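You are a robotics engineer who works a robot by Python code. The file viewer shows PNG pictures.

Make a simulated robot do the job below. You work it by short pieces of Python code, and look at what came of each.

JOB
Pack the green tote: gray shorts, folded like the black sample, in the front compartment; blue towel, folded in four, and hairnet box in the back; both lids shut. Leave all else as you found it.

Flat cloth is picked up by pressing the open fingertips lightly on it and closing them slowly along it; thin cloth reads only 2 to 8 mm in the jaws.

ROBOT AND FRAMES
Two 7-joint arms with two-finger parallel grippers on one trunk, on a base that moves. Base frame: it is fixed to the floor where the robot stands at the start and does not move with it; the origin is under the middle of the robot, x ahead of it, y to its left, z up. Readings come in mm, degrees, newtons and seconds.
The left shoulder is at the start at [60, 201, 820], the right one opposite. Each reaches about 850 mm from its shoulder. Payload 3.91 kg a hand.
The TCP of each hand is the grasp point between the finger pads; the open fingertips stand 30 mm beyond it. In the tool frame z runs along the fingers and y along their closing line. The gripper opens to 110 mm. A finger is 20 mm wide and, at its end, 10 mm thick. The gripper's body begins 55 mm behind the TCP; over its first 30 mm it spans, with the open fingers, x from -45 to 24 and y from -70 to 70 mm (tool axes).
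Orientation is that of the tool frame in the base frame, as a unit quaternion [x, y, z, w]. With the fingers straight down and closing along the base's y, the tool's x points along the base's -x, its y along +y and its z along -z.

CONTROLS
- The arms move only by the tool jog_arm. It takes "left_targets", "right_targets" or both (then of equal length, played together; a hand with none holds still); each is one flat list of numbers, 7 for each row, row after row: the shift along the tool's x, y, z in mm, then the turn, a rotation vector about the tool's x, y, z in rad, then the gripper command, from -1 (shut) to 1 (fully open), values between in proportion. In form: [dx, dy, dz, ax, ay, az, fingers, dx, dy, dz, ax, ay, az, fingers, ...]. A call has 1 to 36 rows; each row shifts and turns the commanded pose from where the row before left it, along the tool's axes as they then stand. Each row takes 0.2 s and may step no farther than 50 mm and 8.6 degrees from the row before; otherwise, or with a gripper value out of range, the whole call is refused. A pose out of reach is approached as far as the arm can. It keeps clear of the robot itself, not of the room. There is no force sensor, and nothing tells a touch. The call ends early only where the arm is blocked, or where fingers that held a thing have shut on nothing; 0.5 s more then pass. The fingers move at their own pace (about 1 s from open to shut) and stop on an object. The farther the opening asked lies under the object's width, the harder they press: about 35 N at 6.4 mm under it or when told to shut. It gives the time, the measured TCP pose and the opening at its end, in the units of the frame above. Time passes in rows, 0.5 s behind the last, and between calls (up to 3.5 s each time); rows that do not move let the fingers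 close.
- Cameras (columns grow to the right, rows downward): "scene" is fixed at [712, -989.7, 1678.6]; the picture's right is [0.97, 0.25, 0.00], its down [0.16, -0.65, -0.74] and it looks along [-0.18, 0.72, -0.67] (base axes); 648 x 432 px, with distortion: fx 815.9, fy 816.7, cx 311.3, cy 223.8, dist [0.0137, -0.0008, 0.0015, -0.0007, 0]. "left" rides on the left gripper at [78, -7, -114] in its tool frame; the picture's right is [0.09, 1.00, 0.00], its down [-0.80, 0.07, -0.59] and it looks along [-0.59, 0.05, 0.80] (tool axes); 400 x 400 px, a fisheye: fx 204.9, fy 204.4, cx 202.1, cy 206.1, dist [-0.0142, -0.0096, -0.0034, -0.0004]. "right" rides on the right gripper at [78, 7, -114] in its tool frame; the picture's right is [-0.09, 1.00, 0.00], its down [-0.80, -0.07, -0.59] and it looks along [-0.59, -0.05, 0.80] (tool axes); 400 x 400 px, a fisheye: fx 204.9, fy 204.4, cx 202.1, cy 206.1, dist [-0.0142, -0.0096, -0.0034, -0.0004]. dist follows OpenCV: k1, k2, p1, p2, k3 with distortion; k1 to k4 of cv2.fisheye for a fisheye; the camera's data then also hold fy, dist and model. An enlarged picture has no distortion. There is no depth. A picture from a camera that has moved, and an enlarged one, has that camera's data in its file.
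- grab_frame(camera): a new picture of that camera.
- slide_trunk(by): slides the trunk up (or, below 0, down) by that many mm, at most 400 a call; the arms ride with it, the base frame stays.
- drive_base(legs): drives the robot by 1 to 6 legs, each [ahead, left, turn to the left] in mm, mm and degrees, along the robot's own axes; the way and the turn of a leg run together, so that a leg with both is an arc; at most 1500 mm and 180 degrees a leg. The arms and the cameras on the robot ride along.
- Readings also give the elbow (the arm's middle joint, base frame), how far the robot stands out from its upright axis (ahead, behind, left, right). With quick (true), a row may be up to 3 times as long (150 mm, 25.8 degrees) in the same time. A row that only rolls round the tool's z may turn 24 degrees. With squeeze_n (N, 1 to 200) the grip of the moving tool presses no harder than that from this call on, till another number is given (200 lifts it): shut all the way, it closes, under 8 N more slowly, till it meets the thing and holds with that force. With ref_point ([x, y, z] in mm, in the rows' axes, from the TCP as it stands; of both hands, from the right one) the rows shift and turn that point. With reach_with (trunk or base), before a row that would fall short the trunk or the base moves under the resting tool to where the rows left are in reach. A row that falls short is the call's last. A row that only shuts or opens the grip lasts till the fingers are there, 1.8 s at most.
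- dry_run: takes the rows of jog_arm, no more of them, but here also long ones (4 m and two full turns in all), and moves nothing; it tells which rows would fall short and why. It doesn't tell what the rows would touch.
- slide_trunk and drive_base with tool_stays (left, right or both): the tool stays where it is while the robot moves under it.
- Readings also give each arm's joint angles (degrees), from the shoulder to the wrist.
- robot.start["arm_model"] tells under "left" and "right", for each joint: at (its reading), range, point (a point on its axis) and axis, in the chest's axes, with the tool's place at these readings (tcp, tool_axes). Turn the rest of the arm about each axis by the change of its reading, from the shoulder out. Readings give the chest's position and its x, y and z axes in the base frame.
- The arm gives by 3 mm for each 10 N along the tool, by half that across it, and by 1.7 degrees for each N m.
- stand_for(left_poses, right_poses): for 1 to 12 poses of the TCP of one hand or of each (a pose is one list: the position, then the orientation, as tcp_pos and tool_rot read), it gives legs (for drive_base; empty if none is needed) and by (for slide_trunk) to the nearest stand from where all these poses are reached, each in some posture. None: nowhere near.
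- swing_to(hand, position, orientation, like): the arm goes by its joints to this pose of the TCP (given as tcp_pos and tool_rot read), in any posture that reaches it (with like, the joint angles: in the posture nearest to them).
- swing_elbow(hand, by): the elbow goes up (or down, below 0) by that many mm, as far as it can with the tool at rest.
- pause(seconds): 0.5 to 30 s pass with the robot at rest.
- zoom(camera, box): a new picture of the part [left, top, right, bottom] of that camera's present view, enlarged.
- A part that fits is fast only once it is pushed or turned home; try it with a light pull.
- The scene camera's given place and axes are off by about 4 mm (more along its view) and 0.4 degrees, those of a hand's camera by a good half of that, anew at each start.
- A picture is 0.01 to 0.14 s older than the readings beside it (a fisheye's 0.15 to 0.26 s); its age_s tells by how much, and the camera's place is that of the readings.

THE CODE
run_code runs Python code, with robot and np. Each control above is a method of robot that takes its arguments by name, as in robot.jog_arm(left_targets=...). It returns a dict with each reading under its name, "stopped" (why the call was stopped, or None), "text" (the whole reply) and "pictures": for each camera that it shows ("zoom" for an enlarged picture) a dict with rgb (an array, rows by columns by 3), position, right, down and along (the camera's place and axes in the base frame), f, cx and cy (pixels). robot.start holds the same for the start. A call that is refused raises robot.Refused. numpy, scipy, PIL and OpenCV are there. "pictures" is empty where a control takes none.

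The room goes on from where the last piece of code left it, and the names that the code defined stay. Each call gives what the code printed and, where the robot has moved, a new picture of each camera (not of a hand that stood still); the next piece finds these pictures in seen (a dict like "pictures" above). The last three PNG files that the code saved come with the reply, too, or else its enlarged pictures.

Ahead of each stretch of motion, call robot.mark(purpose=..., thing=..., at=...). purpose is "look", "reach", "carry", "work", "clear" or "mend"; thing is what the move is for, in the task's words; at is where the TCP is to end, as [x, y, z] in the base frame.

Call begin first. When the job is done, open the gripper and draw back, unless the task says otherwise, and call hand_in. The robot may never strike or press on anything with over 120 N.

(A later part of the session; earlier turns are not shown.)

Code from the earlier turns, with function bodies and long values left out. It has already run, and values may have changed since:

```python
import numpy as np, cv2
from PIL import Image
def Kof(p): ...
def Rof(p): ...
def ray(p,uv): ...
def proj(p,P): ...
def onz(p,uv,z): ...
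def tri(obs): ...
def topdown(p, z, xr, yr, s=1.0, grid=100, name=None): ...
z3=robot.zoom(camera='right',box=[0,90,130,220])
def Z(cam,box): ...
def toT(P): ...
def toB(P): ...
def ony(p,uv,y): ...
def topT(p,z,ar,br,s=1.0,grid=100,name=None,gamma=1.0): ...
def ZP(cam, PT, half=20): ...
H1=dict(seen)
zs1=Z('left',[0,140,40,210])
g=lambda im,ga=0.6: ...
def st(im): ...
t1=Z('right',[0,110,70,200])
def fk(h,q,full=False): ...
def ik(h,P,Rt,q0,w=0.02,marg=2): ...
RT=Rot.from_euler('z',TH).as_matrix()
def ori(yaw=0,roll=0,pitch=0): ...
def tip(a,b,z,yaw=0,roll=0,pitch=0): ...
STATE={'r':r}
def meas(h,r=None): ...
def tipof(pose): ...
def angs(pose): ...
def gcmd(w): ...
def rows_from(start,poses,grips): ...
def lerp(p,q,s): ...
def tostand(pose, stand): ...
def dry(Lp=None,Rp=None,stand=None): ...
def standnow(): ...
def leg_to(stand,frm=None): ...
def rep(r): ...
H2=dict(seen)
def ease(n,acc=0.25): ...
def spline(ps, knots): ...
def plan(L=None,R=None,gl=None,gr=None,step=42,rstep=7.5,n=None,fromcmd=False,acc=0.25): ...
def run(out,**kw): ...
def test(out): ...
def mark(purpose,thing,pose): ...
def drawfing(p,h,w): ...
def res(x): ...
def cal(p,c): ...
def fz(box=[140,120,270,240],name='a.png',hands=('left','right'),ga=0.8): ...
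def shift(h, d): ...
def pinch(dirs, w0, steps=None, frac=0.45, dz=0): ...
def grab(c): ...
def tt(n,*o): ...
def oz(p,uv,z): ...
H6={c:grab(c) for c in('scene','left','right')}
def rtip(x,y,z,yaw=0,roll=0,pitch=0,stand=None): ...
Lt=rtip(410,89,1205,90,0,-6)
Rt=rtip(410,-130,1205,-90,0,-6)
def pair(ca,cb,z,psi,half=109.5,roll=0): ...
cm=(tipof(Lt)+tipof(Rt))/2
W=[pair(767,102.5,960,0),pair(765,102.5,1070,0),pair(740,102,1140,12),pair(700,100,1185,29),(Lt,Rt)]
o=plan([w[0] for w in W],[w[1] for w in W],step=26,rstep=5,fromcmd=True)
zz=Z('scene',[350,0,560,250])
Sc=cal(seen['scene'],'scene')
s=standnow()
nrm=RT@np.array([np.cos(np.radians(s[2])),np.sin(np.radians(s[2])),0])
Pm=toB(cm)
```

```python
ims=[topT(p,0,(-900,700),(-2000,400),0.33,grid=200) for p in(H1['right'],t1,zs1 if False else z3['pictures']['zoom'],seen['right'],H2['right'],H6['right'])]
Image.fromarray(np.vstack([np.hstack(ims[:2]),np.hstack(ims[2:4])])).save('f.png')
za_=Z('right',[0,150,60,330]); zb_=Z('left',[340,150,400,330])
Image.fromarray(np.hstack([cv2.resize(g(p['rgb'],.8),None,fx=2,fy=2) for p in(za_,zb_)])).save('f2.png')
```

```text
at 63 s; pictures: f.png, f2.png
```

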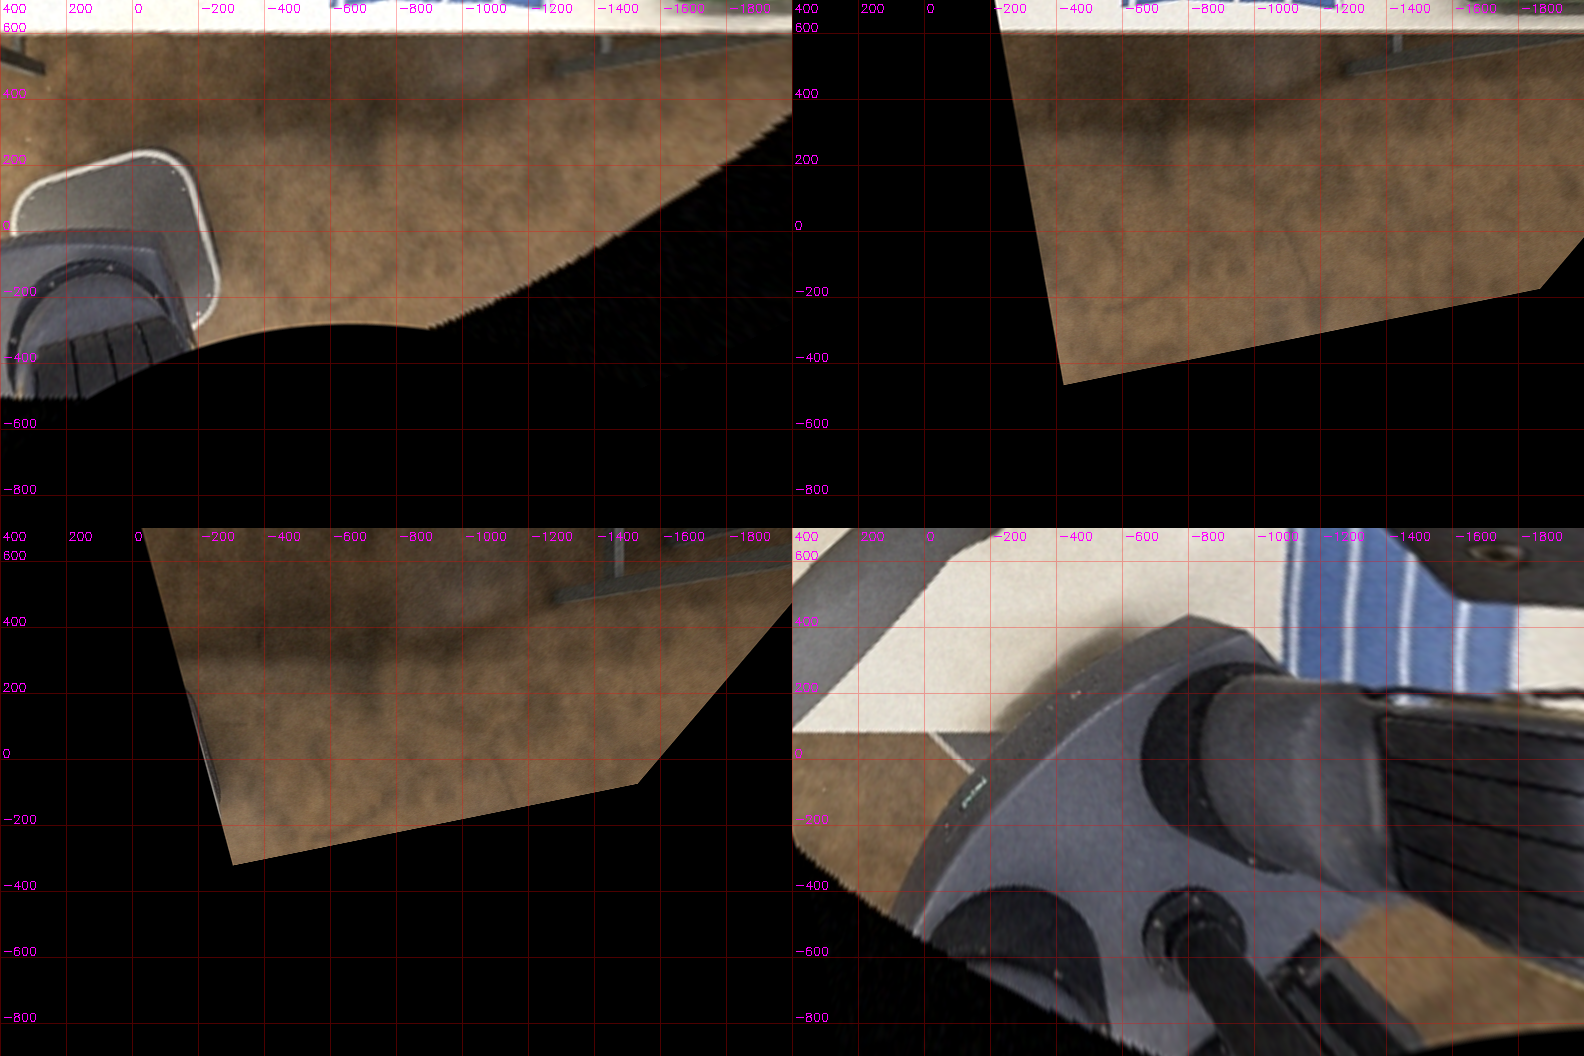

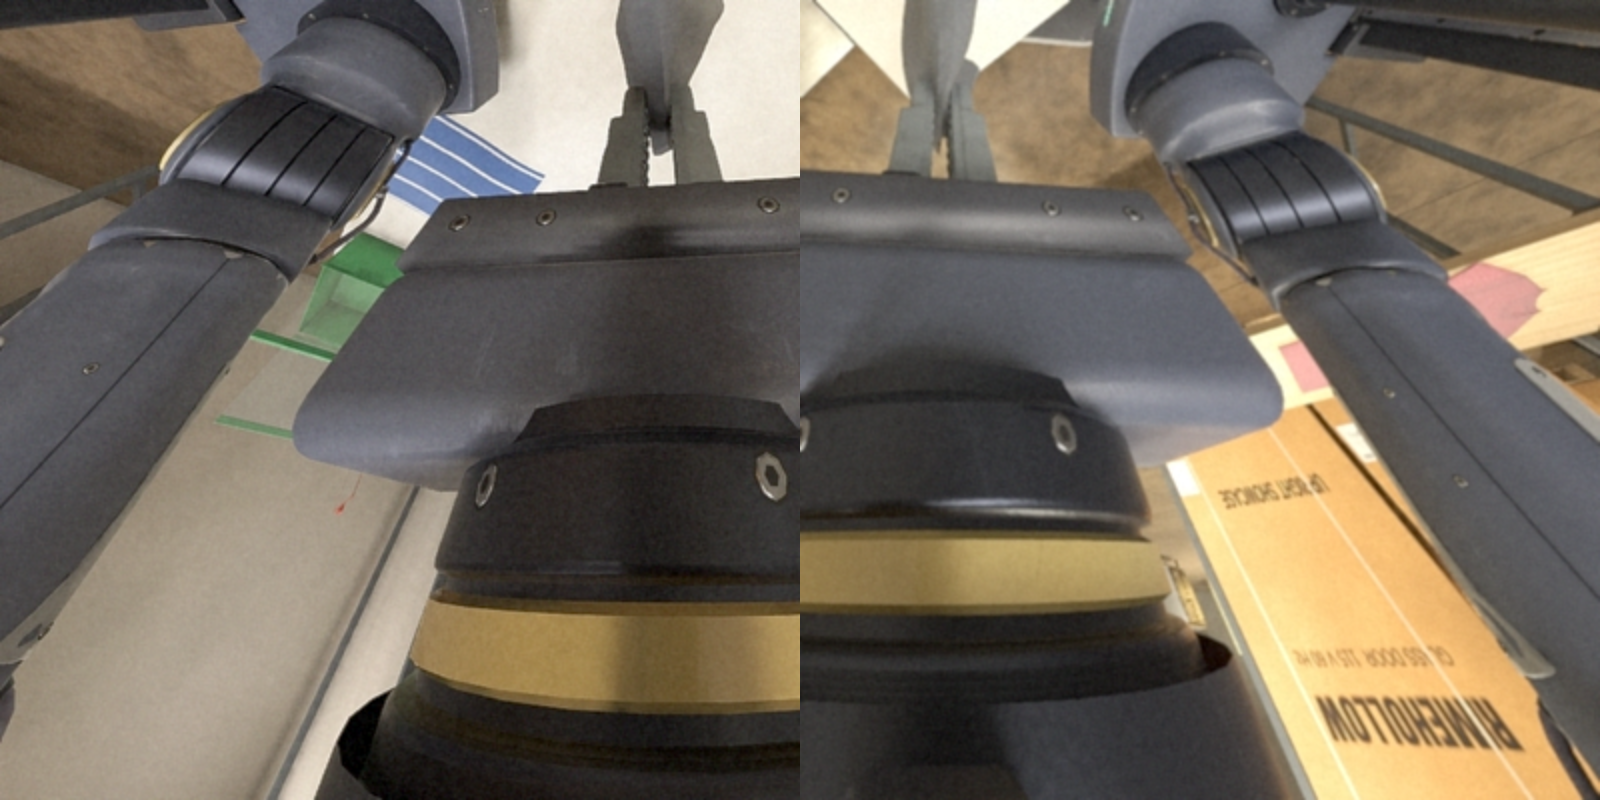

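```python
print(toT(onz(zb_,[(510/2,100/2),(660/2,258/2)],0)).round())
for z in (750,850): print(toT(onz(zb_,[(450/2,335/2),(790/2,225/2)],z)).round())
print(toT(onz(za_,[(160/2,172/2)],0)).round())
```

```text
[[ -957.  -860.     0.]
 [-2952. -1439.     0.]]
[[-1018.    23.   750.]
 [-1028.  -849.   750.]]
[[-746.   41.  850.]
 [-754. -688.  850.]]
[[ -805. -2458.     0.]]
at 63 s; pictures: none, as the robot has not moved
```

```python
s=standnow(); A=(-15,-600,0); B=(-15,-1053,0)
legs=[leg_to(A,s),leg_to(B,A)]; print(legs)
mark('carry','gray shorts',rtip(410,89,1205,90,0,-6,stand=B))
r=robot.drive_base(legs=legs); rep(r)
```

```text
[[-515.2207825525143, -250.92620879754114, -44.8], [0.0, -453.0, 0.0]]
t 68.5 stopped None stand (np.float64(11.3), np.float64(-1049.9), np.float64(1.1)) chest z 1120.2
left tip [ 418.  -959.5 1203.6] ang [91.2  0.  -6.1] w 6.7 q [-48.8, 16.5, -24.7, 85.6, -5.9, 85.2, 115.4] elb [ 132. -804. 1450.]
right tip [  422.1 -1179.3  1204.5] ang [-88.8  -0.1  -5.9] w 10.3 q [-34.8, 11.5, -13.8, 87.3, -10.5, 86.7, 112.3] elb [  135. -1328.  1445.]
at 69 s; pictures: scene, right, left
```

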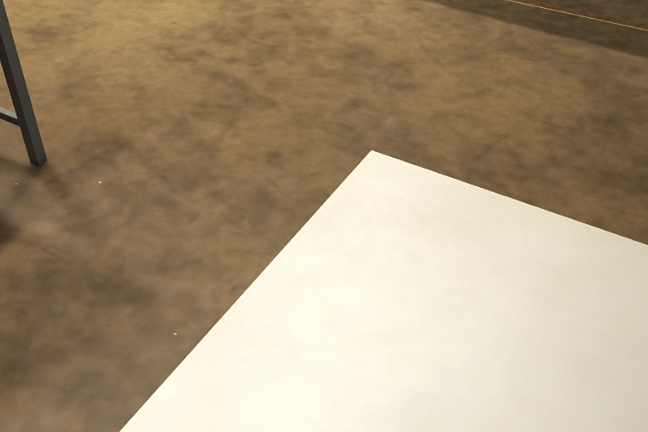

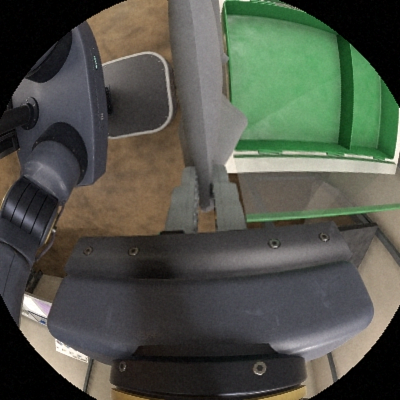

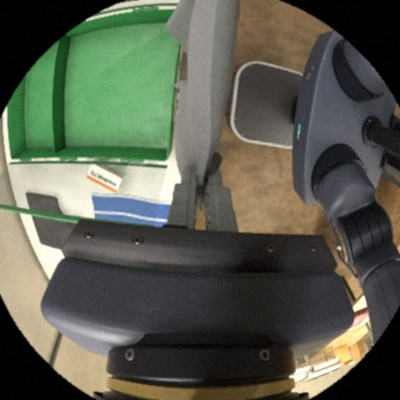

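```python
H7={c:cal(seen[c],c) for c in('left','right')}
Image.fromarray(np.hstack([topT(H7[c],900,(380,1100),(-1400,-700),1.2,grid=50) for c in('left','right')])).save('c3.png')
Image.fromarray(np.hstack([topT(H7[c],802,(380,1100),(-1400,-700),1.2,grid=50) for c in('left','right')])).save('d3.png')
Image.fromarray(np.hstack([cv2.resize(g(H7['left']['rgb'][0:240,0:240],.8),None,fx=3.5,fy=3.5,interpolation=cv2.INTER_CUBIC),cv2.resize(g(H7['right']['rgb'][0:240,160:400],.8),None,fx=3.5,fy=3.5,interpolation=cv2.INTER_CUBIC)])).save('e3.png')
```

```text
at 69 s; pictures: c3.png, d3.png, e3.png
```

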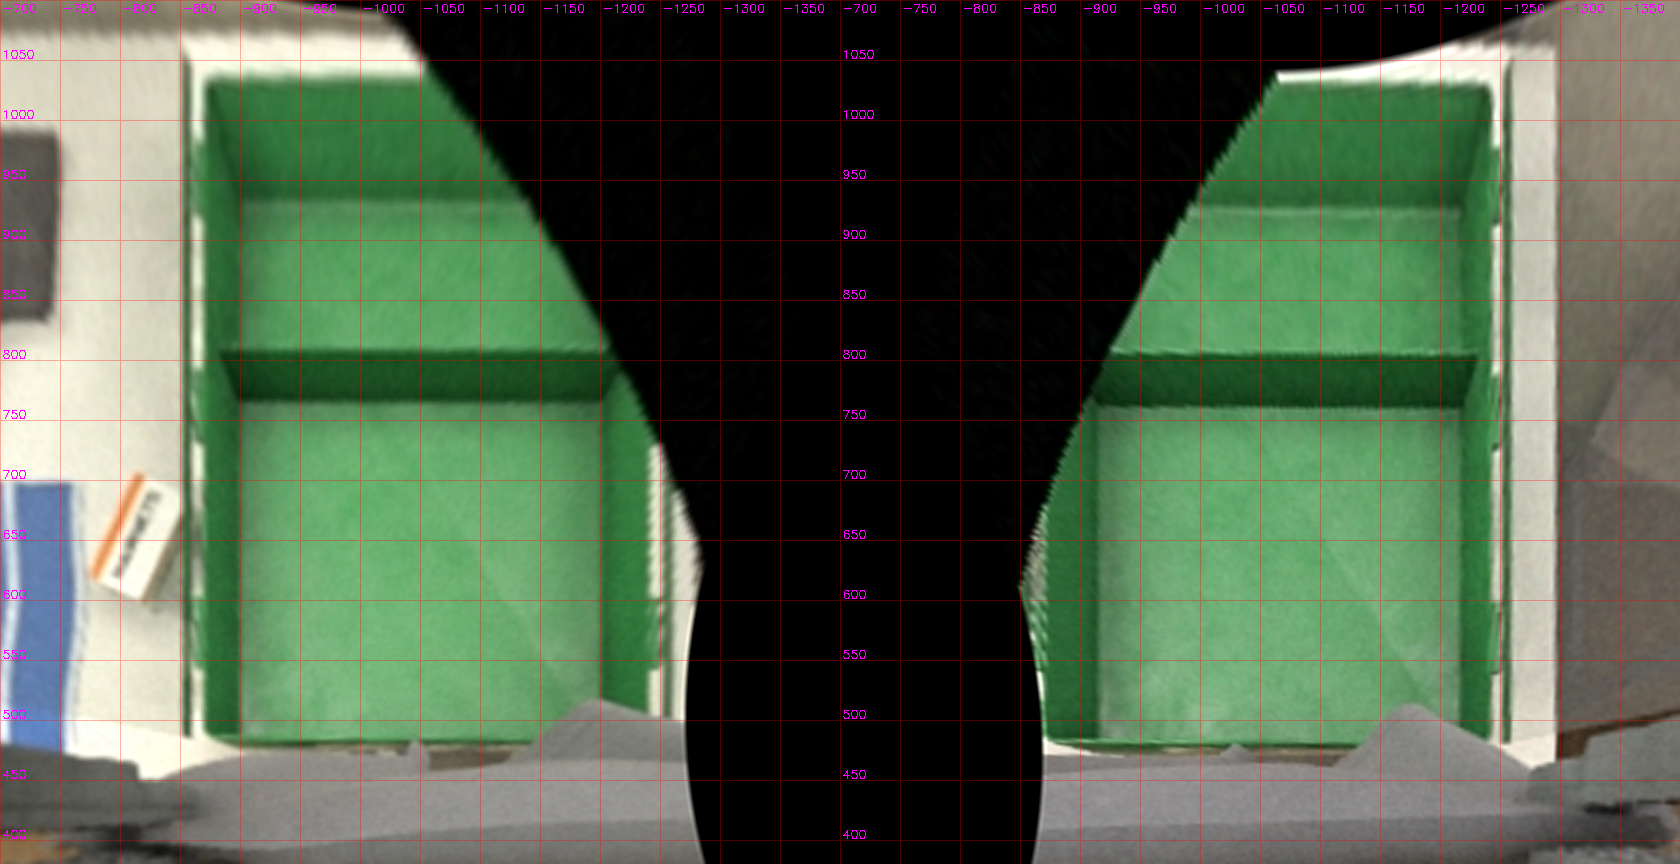

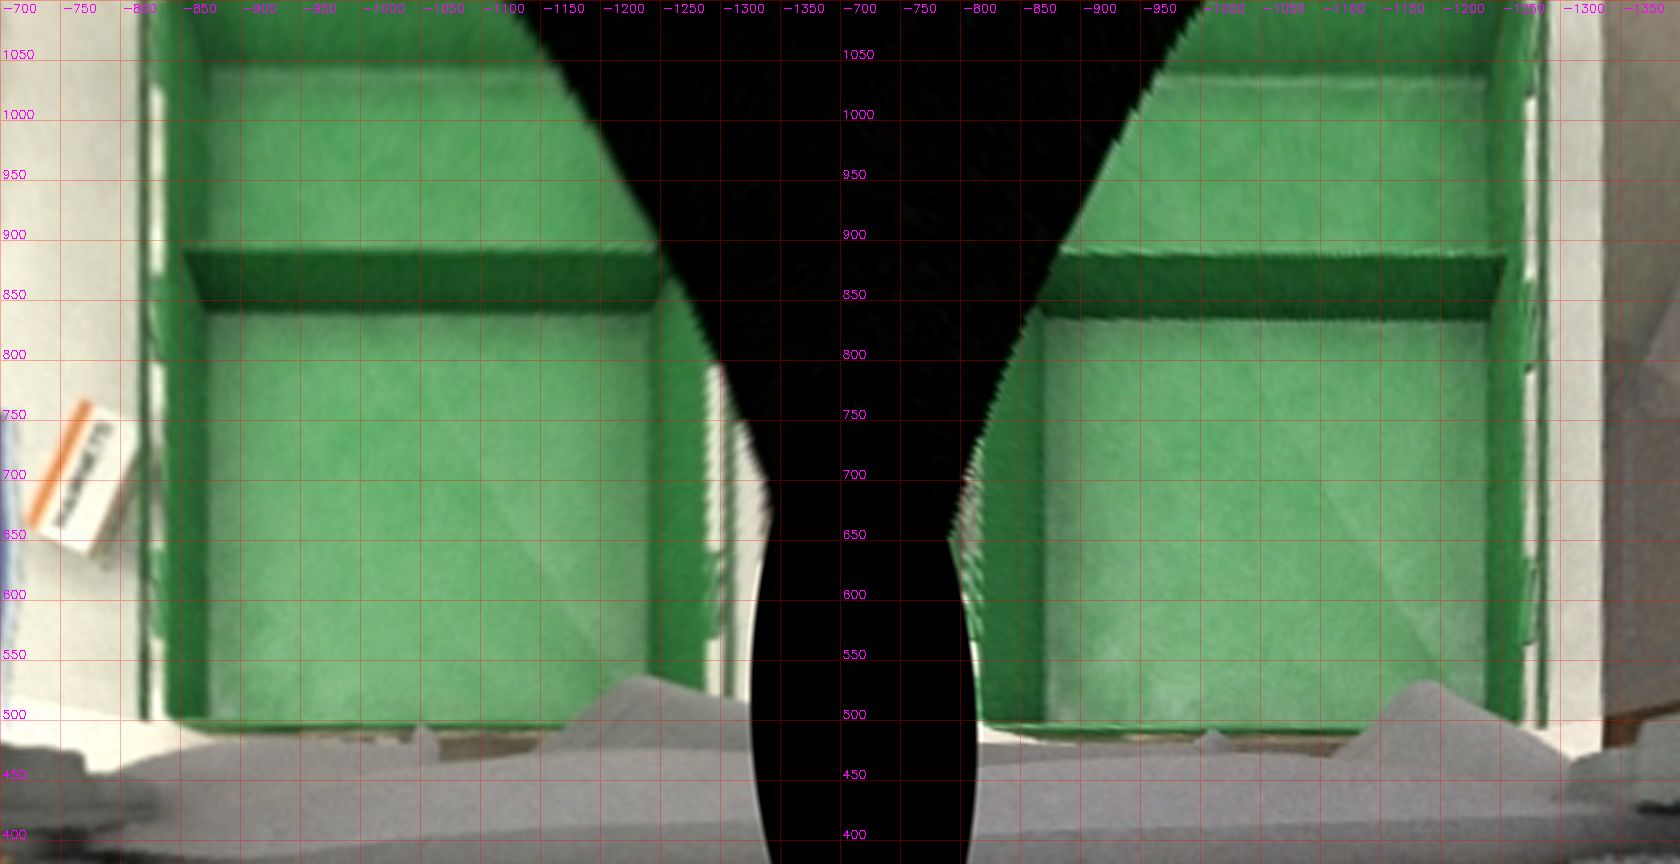

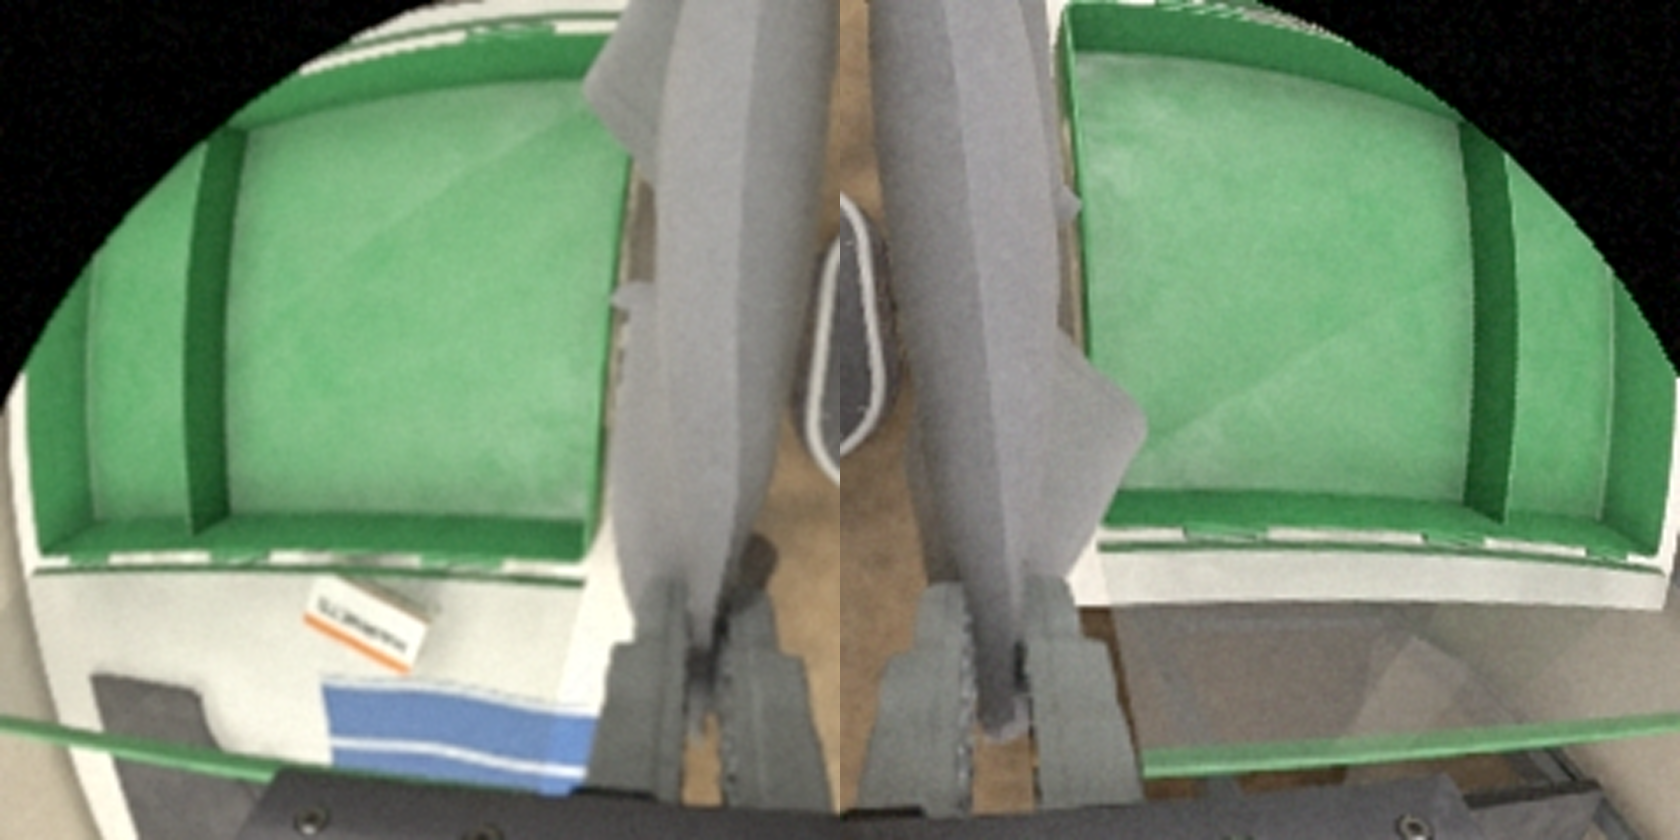

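```python
mark('carry','gray shorts',tip(562,-964,845,90,0,-6))
r=robot.drive_base(legs=[leg_to((212,-1053,0))]); rep(r)
def pr(a,z,t,cb=-1074.5):  # both hands, leaning t degrees toward the robot
    return tip(a,cb+109.5,z,90,-t,-6),tip(a,cb-109.5,z,-90,t,-6)
W=[pr(780,1195,12),pr(868,1165,20),pr(868,1115,20),pr(800,1052,20),pr(735,990,20)]
print(toT(W[-1][0][1][:,2]).round(2),toT(W[-1][1][1][:,2]).round(2))
o=plan([w[0] for w in W],[w[1] for w in W],step=24); test(o)
```

```text
t 70.7 stopped None stand (np.float64(209.5), np.float64(-1054.2), np.float64(0.3)) chest z 1120.1
left tip [ 618.7 -969.  1203.3] ang [90.2  0.1 -6.1] w 6.7 q [-48.7, 16.5, -24.7, 85.5, -5.9, 85.2, 115.4] elb [ 335. -810. 1450.]
right tip [  618.8 -1188.9  1204.3] ang [-89.8  -0.2  -5.9] w 10.3 q [-34.8, 11.6, -13.8, 87.3, -10.4, 86.8, 112.2] elb [  329. -1333.  1445.]
[ 0.34 -0.1  -0.93] [ 0.34  0.1  -0.93]
dry 27 every row is in reach
at 71 s; pictures: scene, right, left
```

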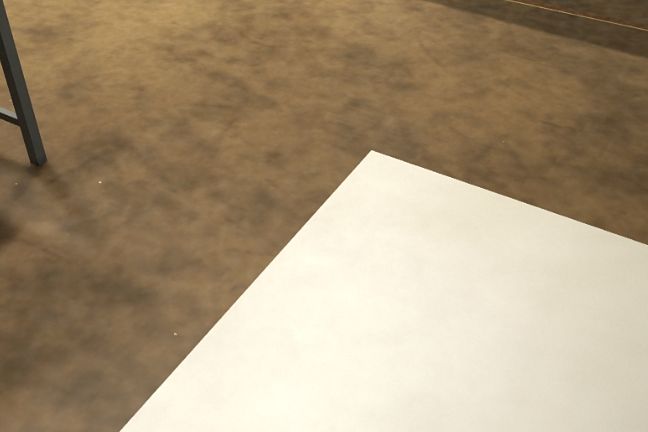

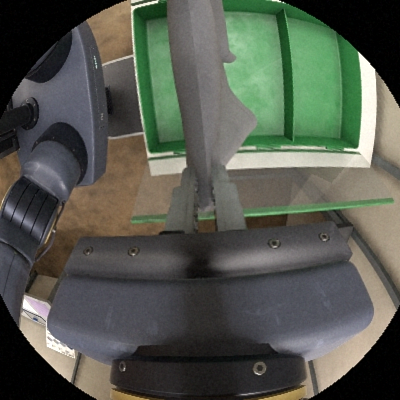

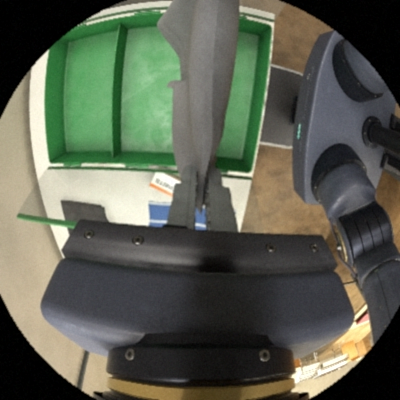

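```python
r=run(o)
H8={c:cal(seen[c],c) for c in('left','right')}
Image.fromarray(np.hstack([cv2.resize(g(H8[c]['rgb'][0:250,40:360],.8),None,fx=2.8,fy=2.8,interpolation=cv2.INTER_CUBIC) for c in('left','right')])).save('e4.png')
```

```text
rows 27
t 80.5 stopped None stand (np.float64(209.5), np.float64(-1054.2), np.float64(0.3)) chest z 1120.2
left tip [ 734.8 -965.4  990.3] ang [ 89.9 -19.9  -5.8] w 6.7 q [-37.7, 36.2, -28.0, 103.8, -4.4, 27.6, 105.5] elb [ 429. -874. 1418.]
right tip [  734.7 -1183.4   990.6] ang [-89.9  19.8  -5.9] w 7.0 q [-27.1, 31.5, -20.6, 105.6, -12.8, 27.7, 106.9] elb [  430. -1279.  1419.]
left meas-cmd [-0.2 -0.4  0.3]
right meas-cmd [-0.3  0.6  0.6]
at 81 s; pictures: scene, right, left, e4.png
```

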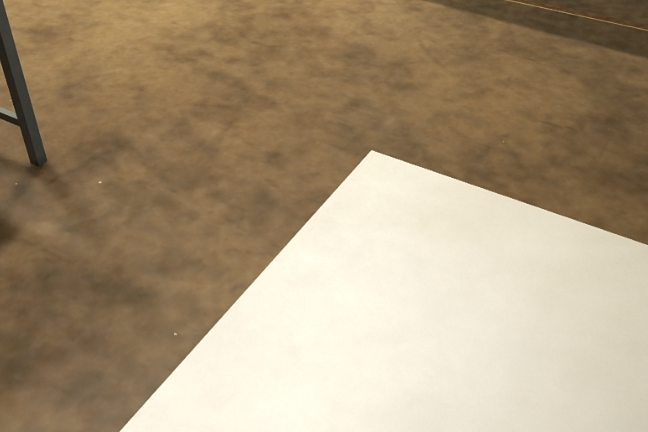

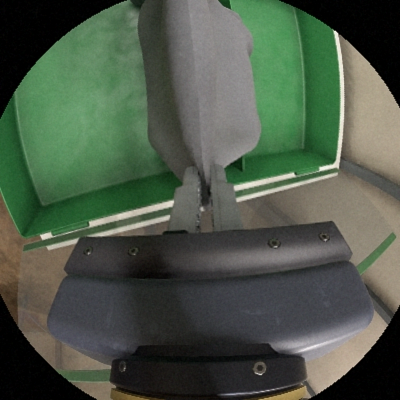

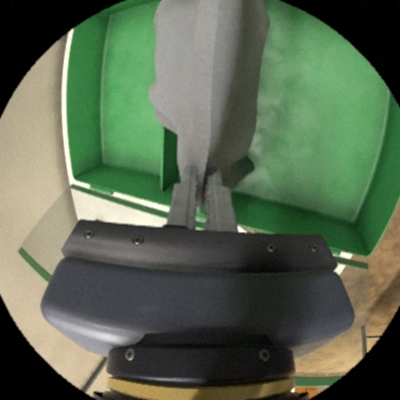

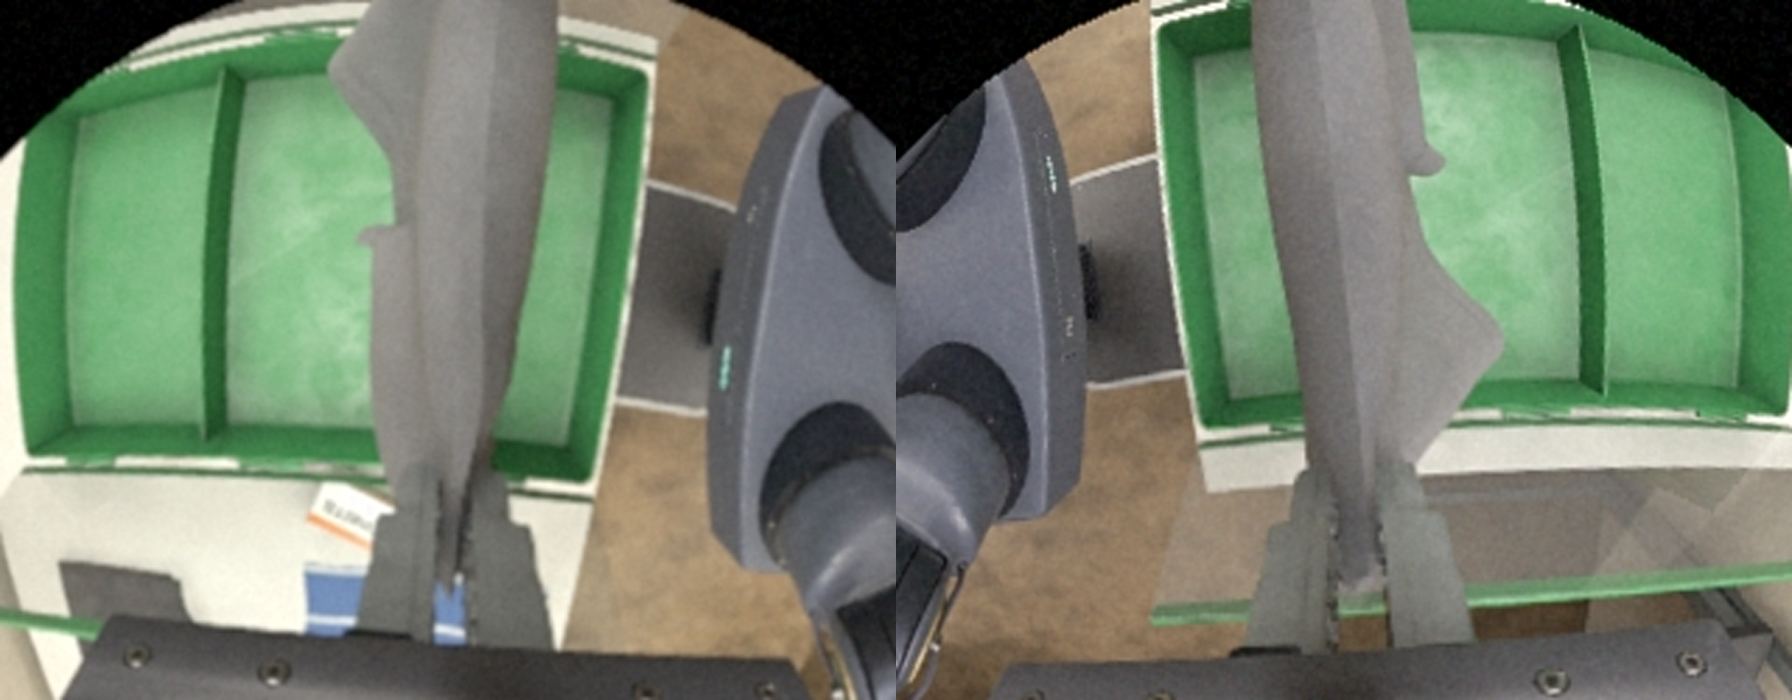

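```python
rep(STATE['r'])
ps=fz([110,10,300,230],'a5.png',ga=0.7)
H8={c:grab(c) for c in('left','right')}
Image.fromarray(np.hstack([topT(H8[c],805,(450,1080),(-1300,-800),1.4,grid=50) for c in('left','right')])).save('d5.png')
```

```text
t 80.5 stopped None stand (np.float64(209.5), np.float64(-1054.2), np.float64(0.3)) chest z 1120.2
left tip [ 734.8 -965.4  990.3] ang [ 89.9 -19.9  -5.8] w 6.7 q [-37.7, 36.2, -28.0, 103.8, -4.4, 27.6, 105.5] elb [ 429. -874. 1418.]
right tip [  734.7 -1183.4   990.6] ang [-89.9  19.8  -5.9] w 7.0 q [-27.1, 31.5, -20.6, 105.6, -12.8, 27.7, 106.9] elb [  430. -1279.  1419.]
at 81 s; pictures: a5.png, d5.png
```

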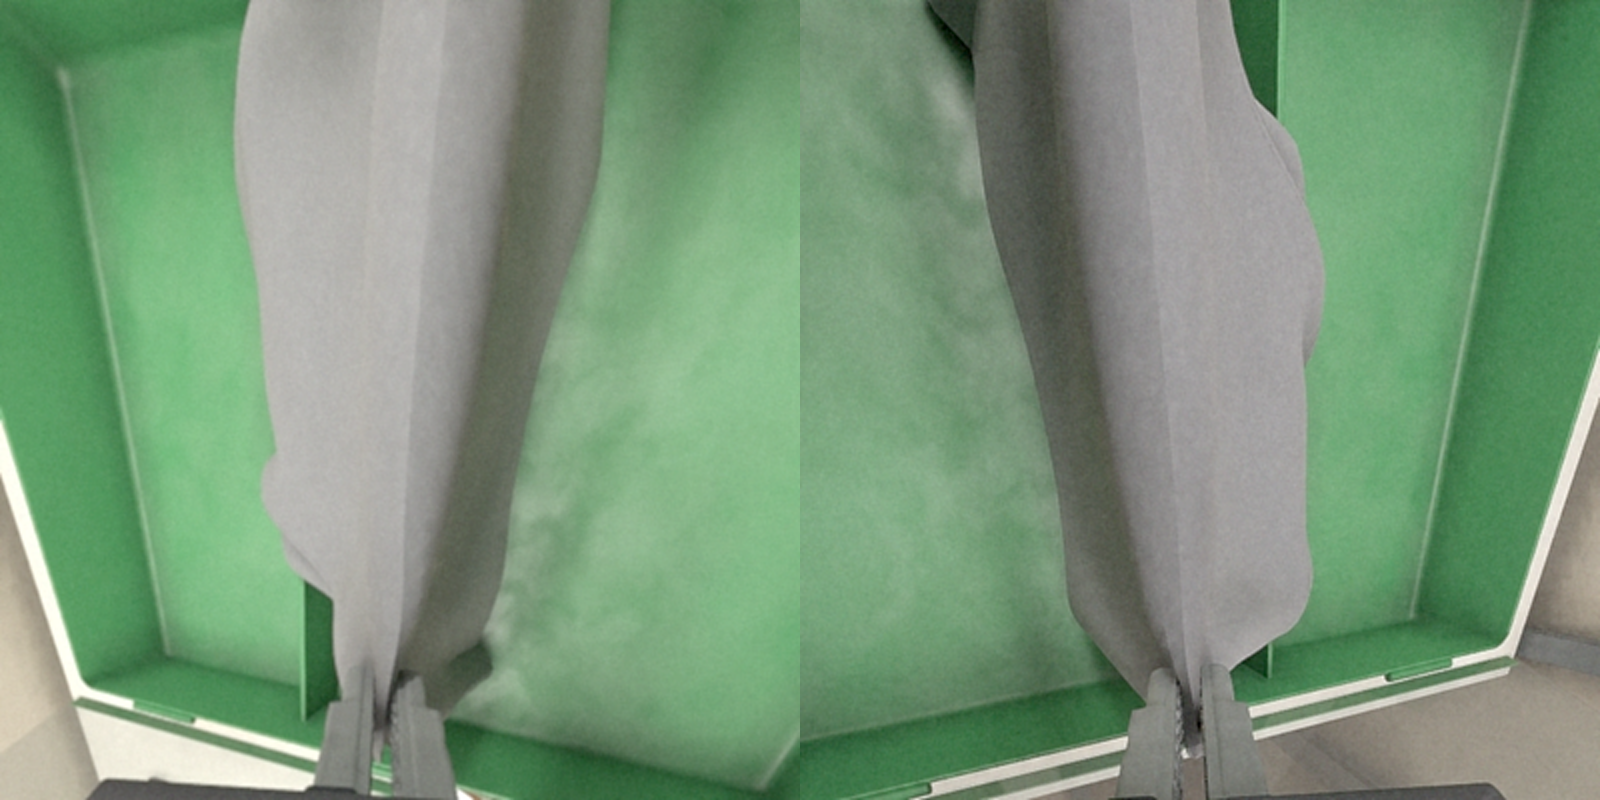

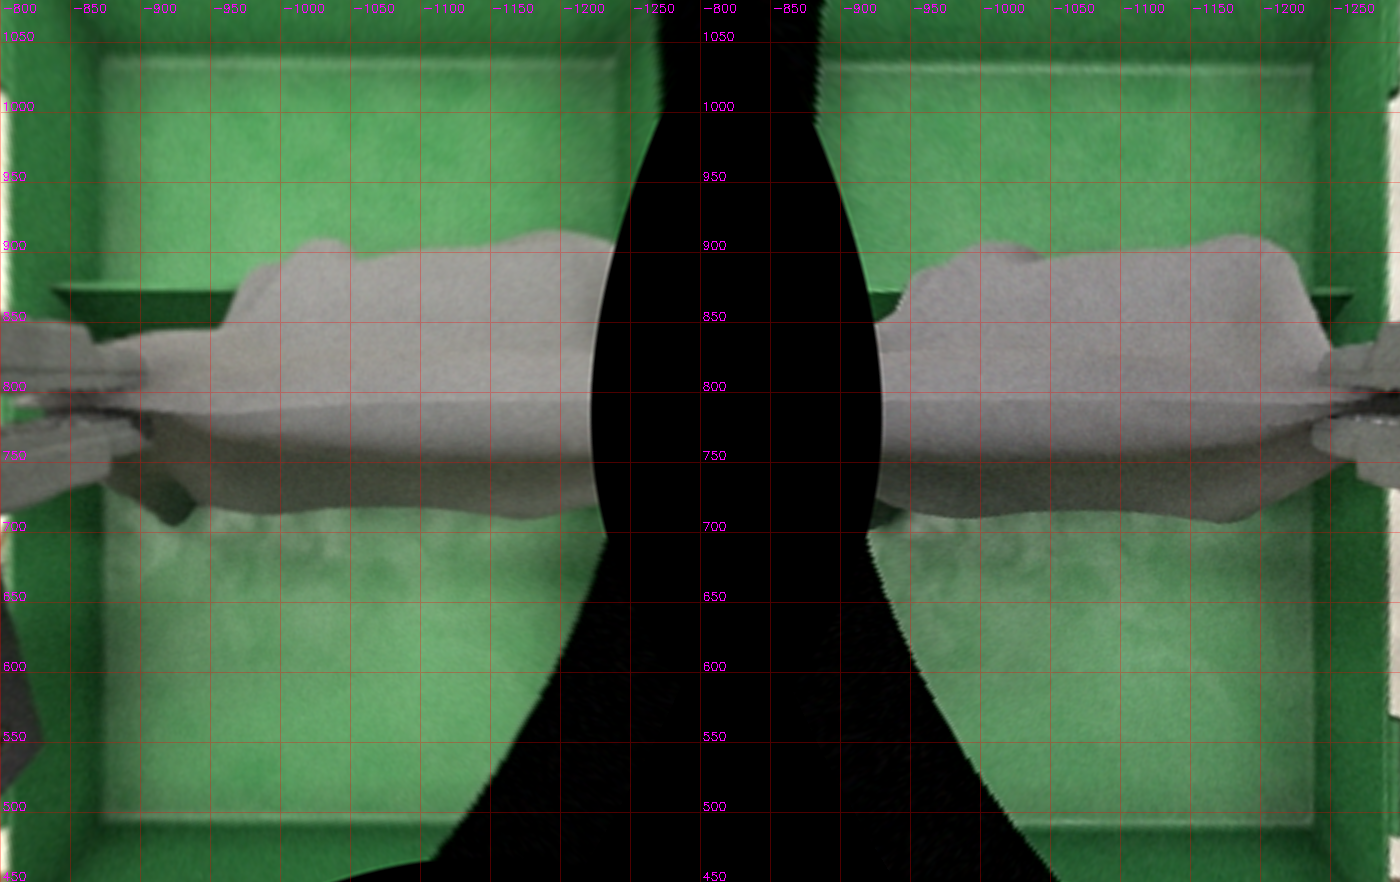

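```python
W=[pr(695,968,20),pr(630,912,18),pr(562,846,15)]
o=plan([w[0] for w in W],[w[1] for w in W],step=20,fromcmd=True); test(o)
r=run(o)
H9={c:grab(c) for c in('left','right')}
Image.fromarray(np.hstack([topT(H9[c],812,(450,950),(-1300,-800),1.6,grid=50) for c in('left','right')])).save('d6.png')
```

```text
dry 13 every row is in reach
rows 13
t 83.8 stopped None stand (np.float64(209.5), np.float64(-1054.2), np.float64(0.3)) chest z 1120.3
left tip [ 562.7 -965.   846.2] ang [ 90.1 -14.9  -6. ] w 6.7 q [-38.9, 49.2, -24.7, 135.0, -0.4, -10.2, 110.4] elb [ 471. -928. 1383.]
right tip [  562.  -1183.8   846.3] ang [-90.   15.2  -6.2] w 7.0 q [-32.7, 46.7, -28.2, 137.7, -14.9, -13.1, 116.2] elb [  480. -1210.  1384.]
left meas-cmd [ 0.7 -0.   0.2]
right meas-cmd [-0.   0.2  0.3]
at 84 s; pictures: scene, right, left, d6.png
```

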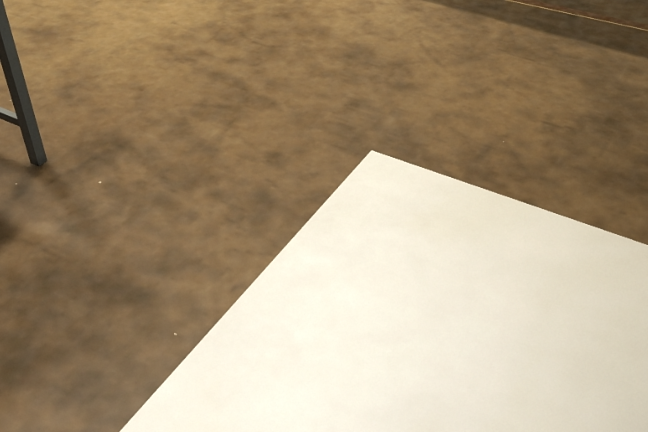

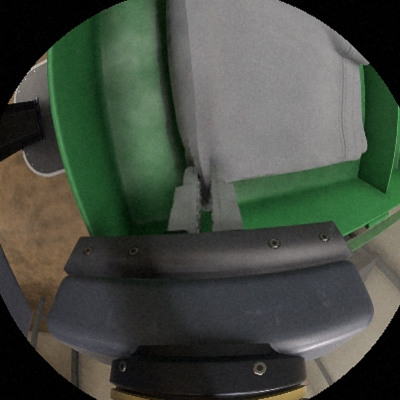

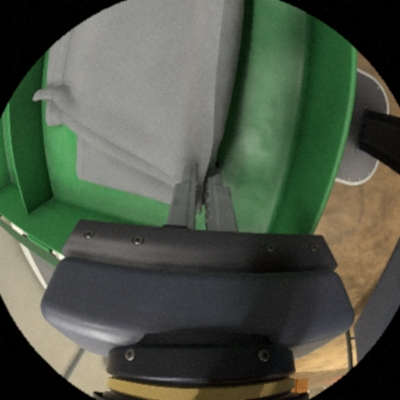

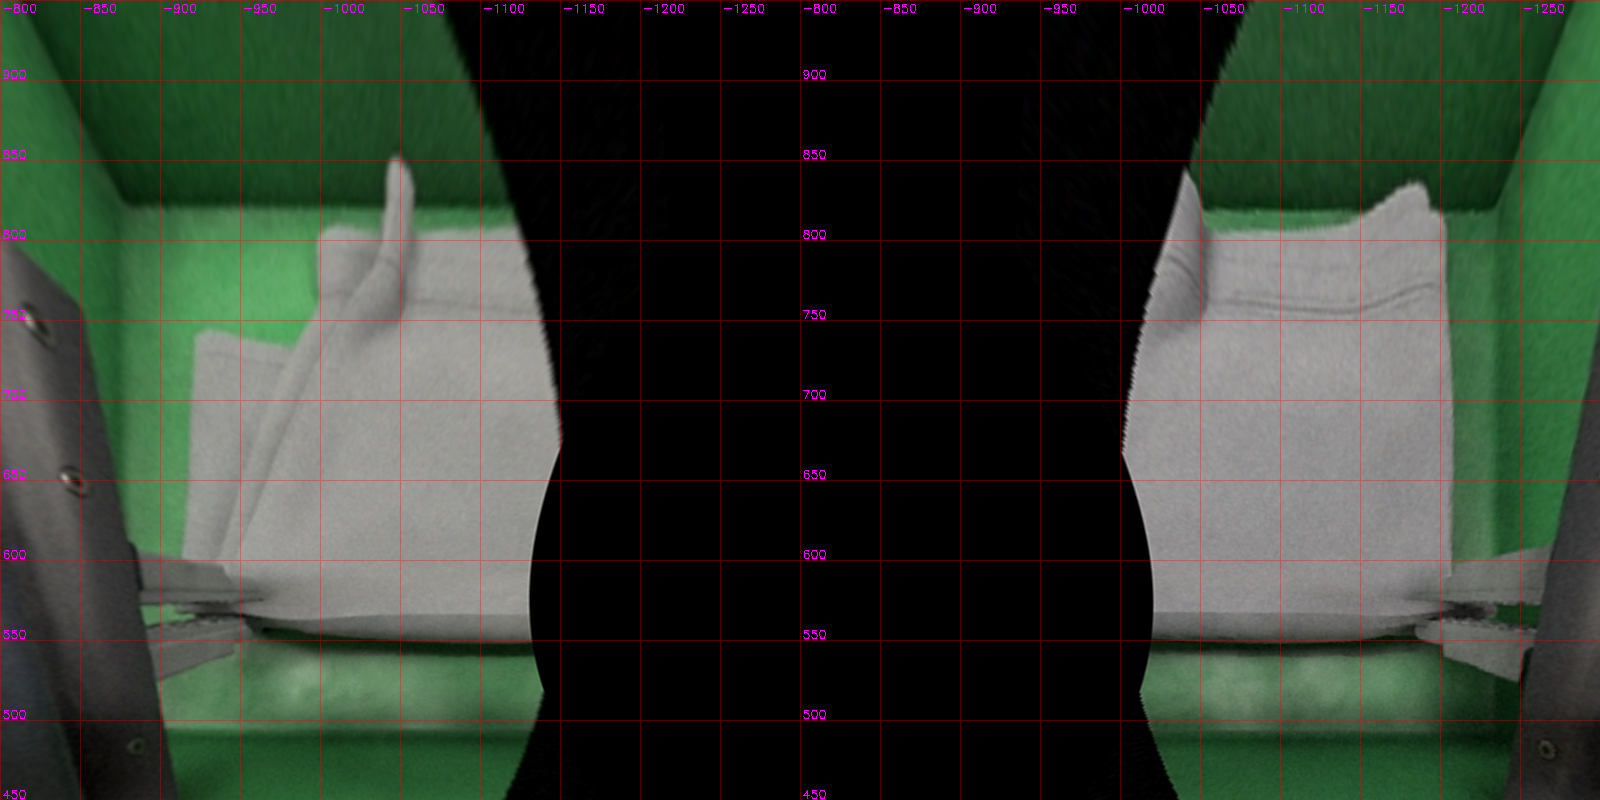

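```python
W=[pr(560,852,14),pr(546,885,10),(tip(570,-950,990,90,-4,-3),tip(570,-1184,990,-90,4,-3)),(tip(615,-924,1130,90,0,0),tip(615,-1184,1130,-90,0,0))]
o=plan([w[0] for w in W],[w[1] for w in W],gl=lambda s:min(44,16+s*160),gr=lambda s:min(44,16+s*160),step=28,fromcmd=True,acc=0.45); test(o)
print([tipof(p).round().tolist() for p in o['left'][2][:7]])
mark('clear','gray shorts',W[-1][0]); r=run(o)
H10={c:grab(c) for c in('left','right')}
Image.fromarray(np.hstack([topT(H10[c],812,(450,950),(-1300,-800),1.6,grid=50) for c in('left','right')])).save('d7.png')
```

```text
dry 15 every row is in reach
[[560.0, -965.0, 852.0], [555.0, -965.0, 863.0], [548.0, -965.0, 877.0], [546.0, -964.0, 896.0], [550.0, -961.0, 919.0], [557.0, -957.0, 947.0], [566.0, -952.0, 975.0]]
rows 15
t 87.2 stopped None stand (np.float64(209.5), np.float64(-1054.2), np.float64(0.3)) chest z 1119.7
left tip [ 615.8 -924.4 1130.1] ang [90.  -0.1  0.2] w 43.5 q [-53.6, 17.6, -36.5, 97.9, -9.3, 74.1, 110.7] elb [ 332. -820. 1451.]
right tip [  615.  -1184.   1130.3] ang [-90.   -0.2  -0.1] w 44.1 q [-44.5, 15.7, -25.2, 98.1, -12.4, 74.9, 113.8] elb [  339. -1308.  1448.]
left meas-cmd [ 0.8 -0.4  0.1]
right meas-cmd [-0.   0.   0.3]
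at 87 s; pictures: scene, right, left, d7.png
```

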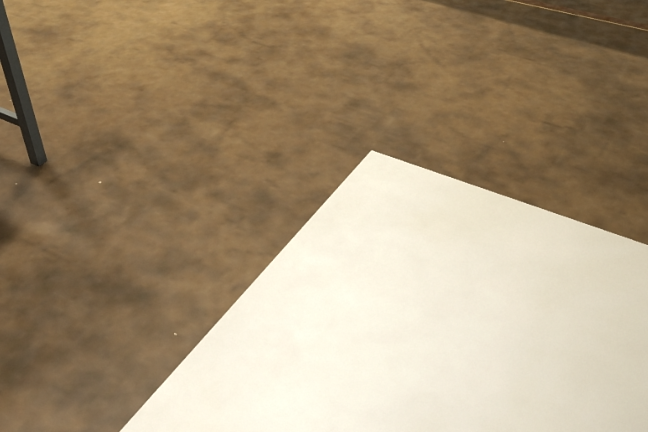

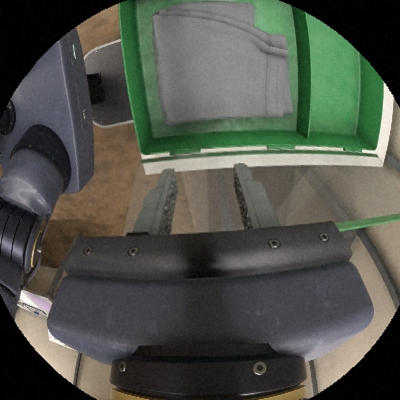

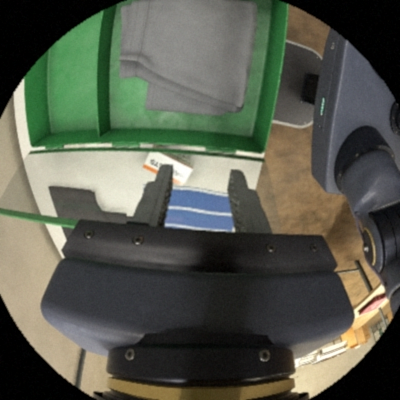

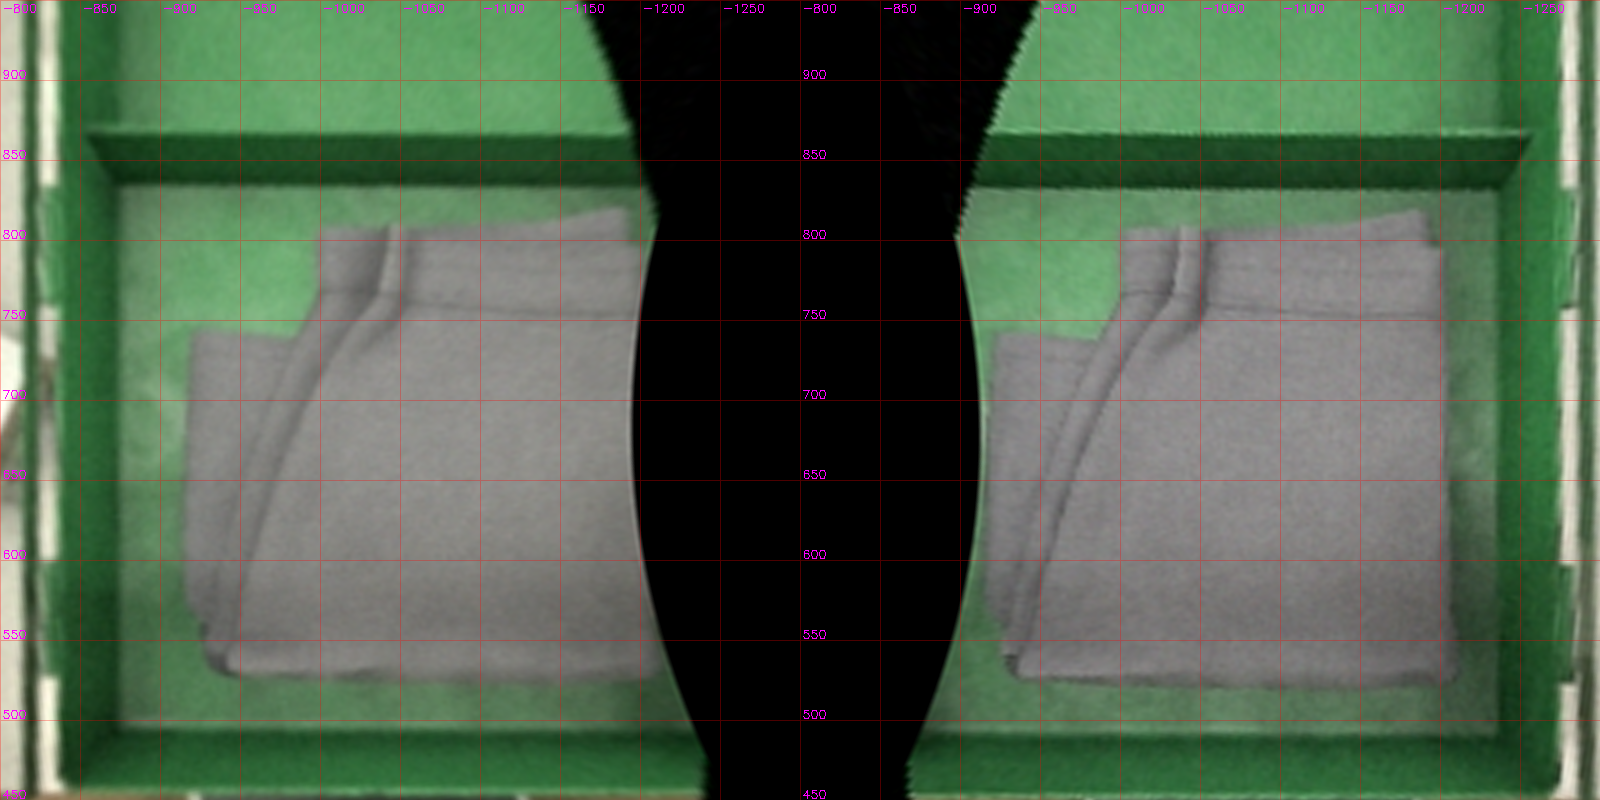

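```python
zl=cal(Z('left',[115,20,255,125]),'left'); zr=cal(Z('right',[145,0,300,130]),'right')
def en(im):
    im=im.astype(float); return np.clip((im-60)/(175-60)*255,0,255).astype(np.uint8)
Image.fromarray(np.hstack([cv2.resize(en(p['rgb']),None,fx=2.2,fy=2.2,interpolation=cv2.INTER_CUBIC) for p in(zl,zr)])).save('a8.png')
z1_=cal(Z('left',[140,80,185,118]),'left'); z2_=cal(Z('left',[205,80,250,120]),'left'); z3_=cal(Z('left',[115,45,160,85]),'left')
Image.fromarray(np.hstack([cv2.resize(en(p['rgb']),None,fx=1.5,fy=1.5,interpolation=cv2.INTER_CUBIC) for p in(z3_,z1_,z2_)])).save('b8.png')
```

```text
at 87 s; pictures: a8.png, b8.png
```

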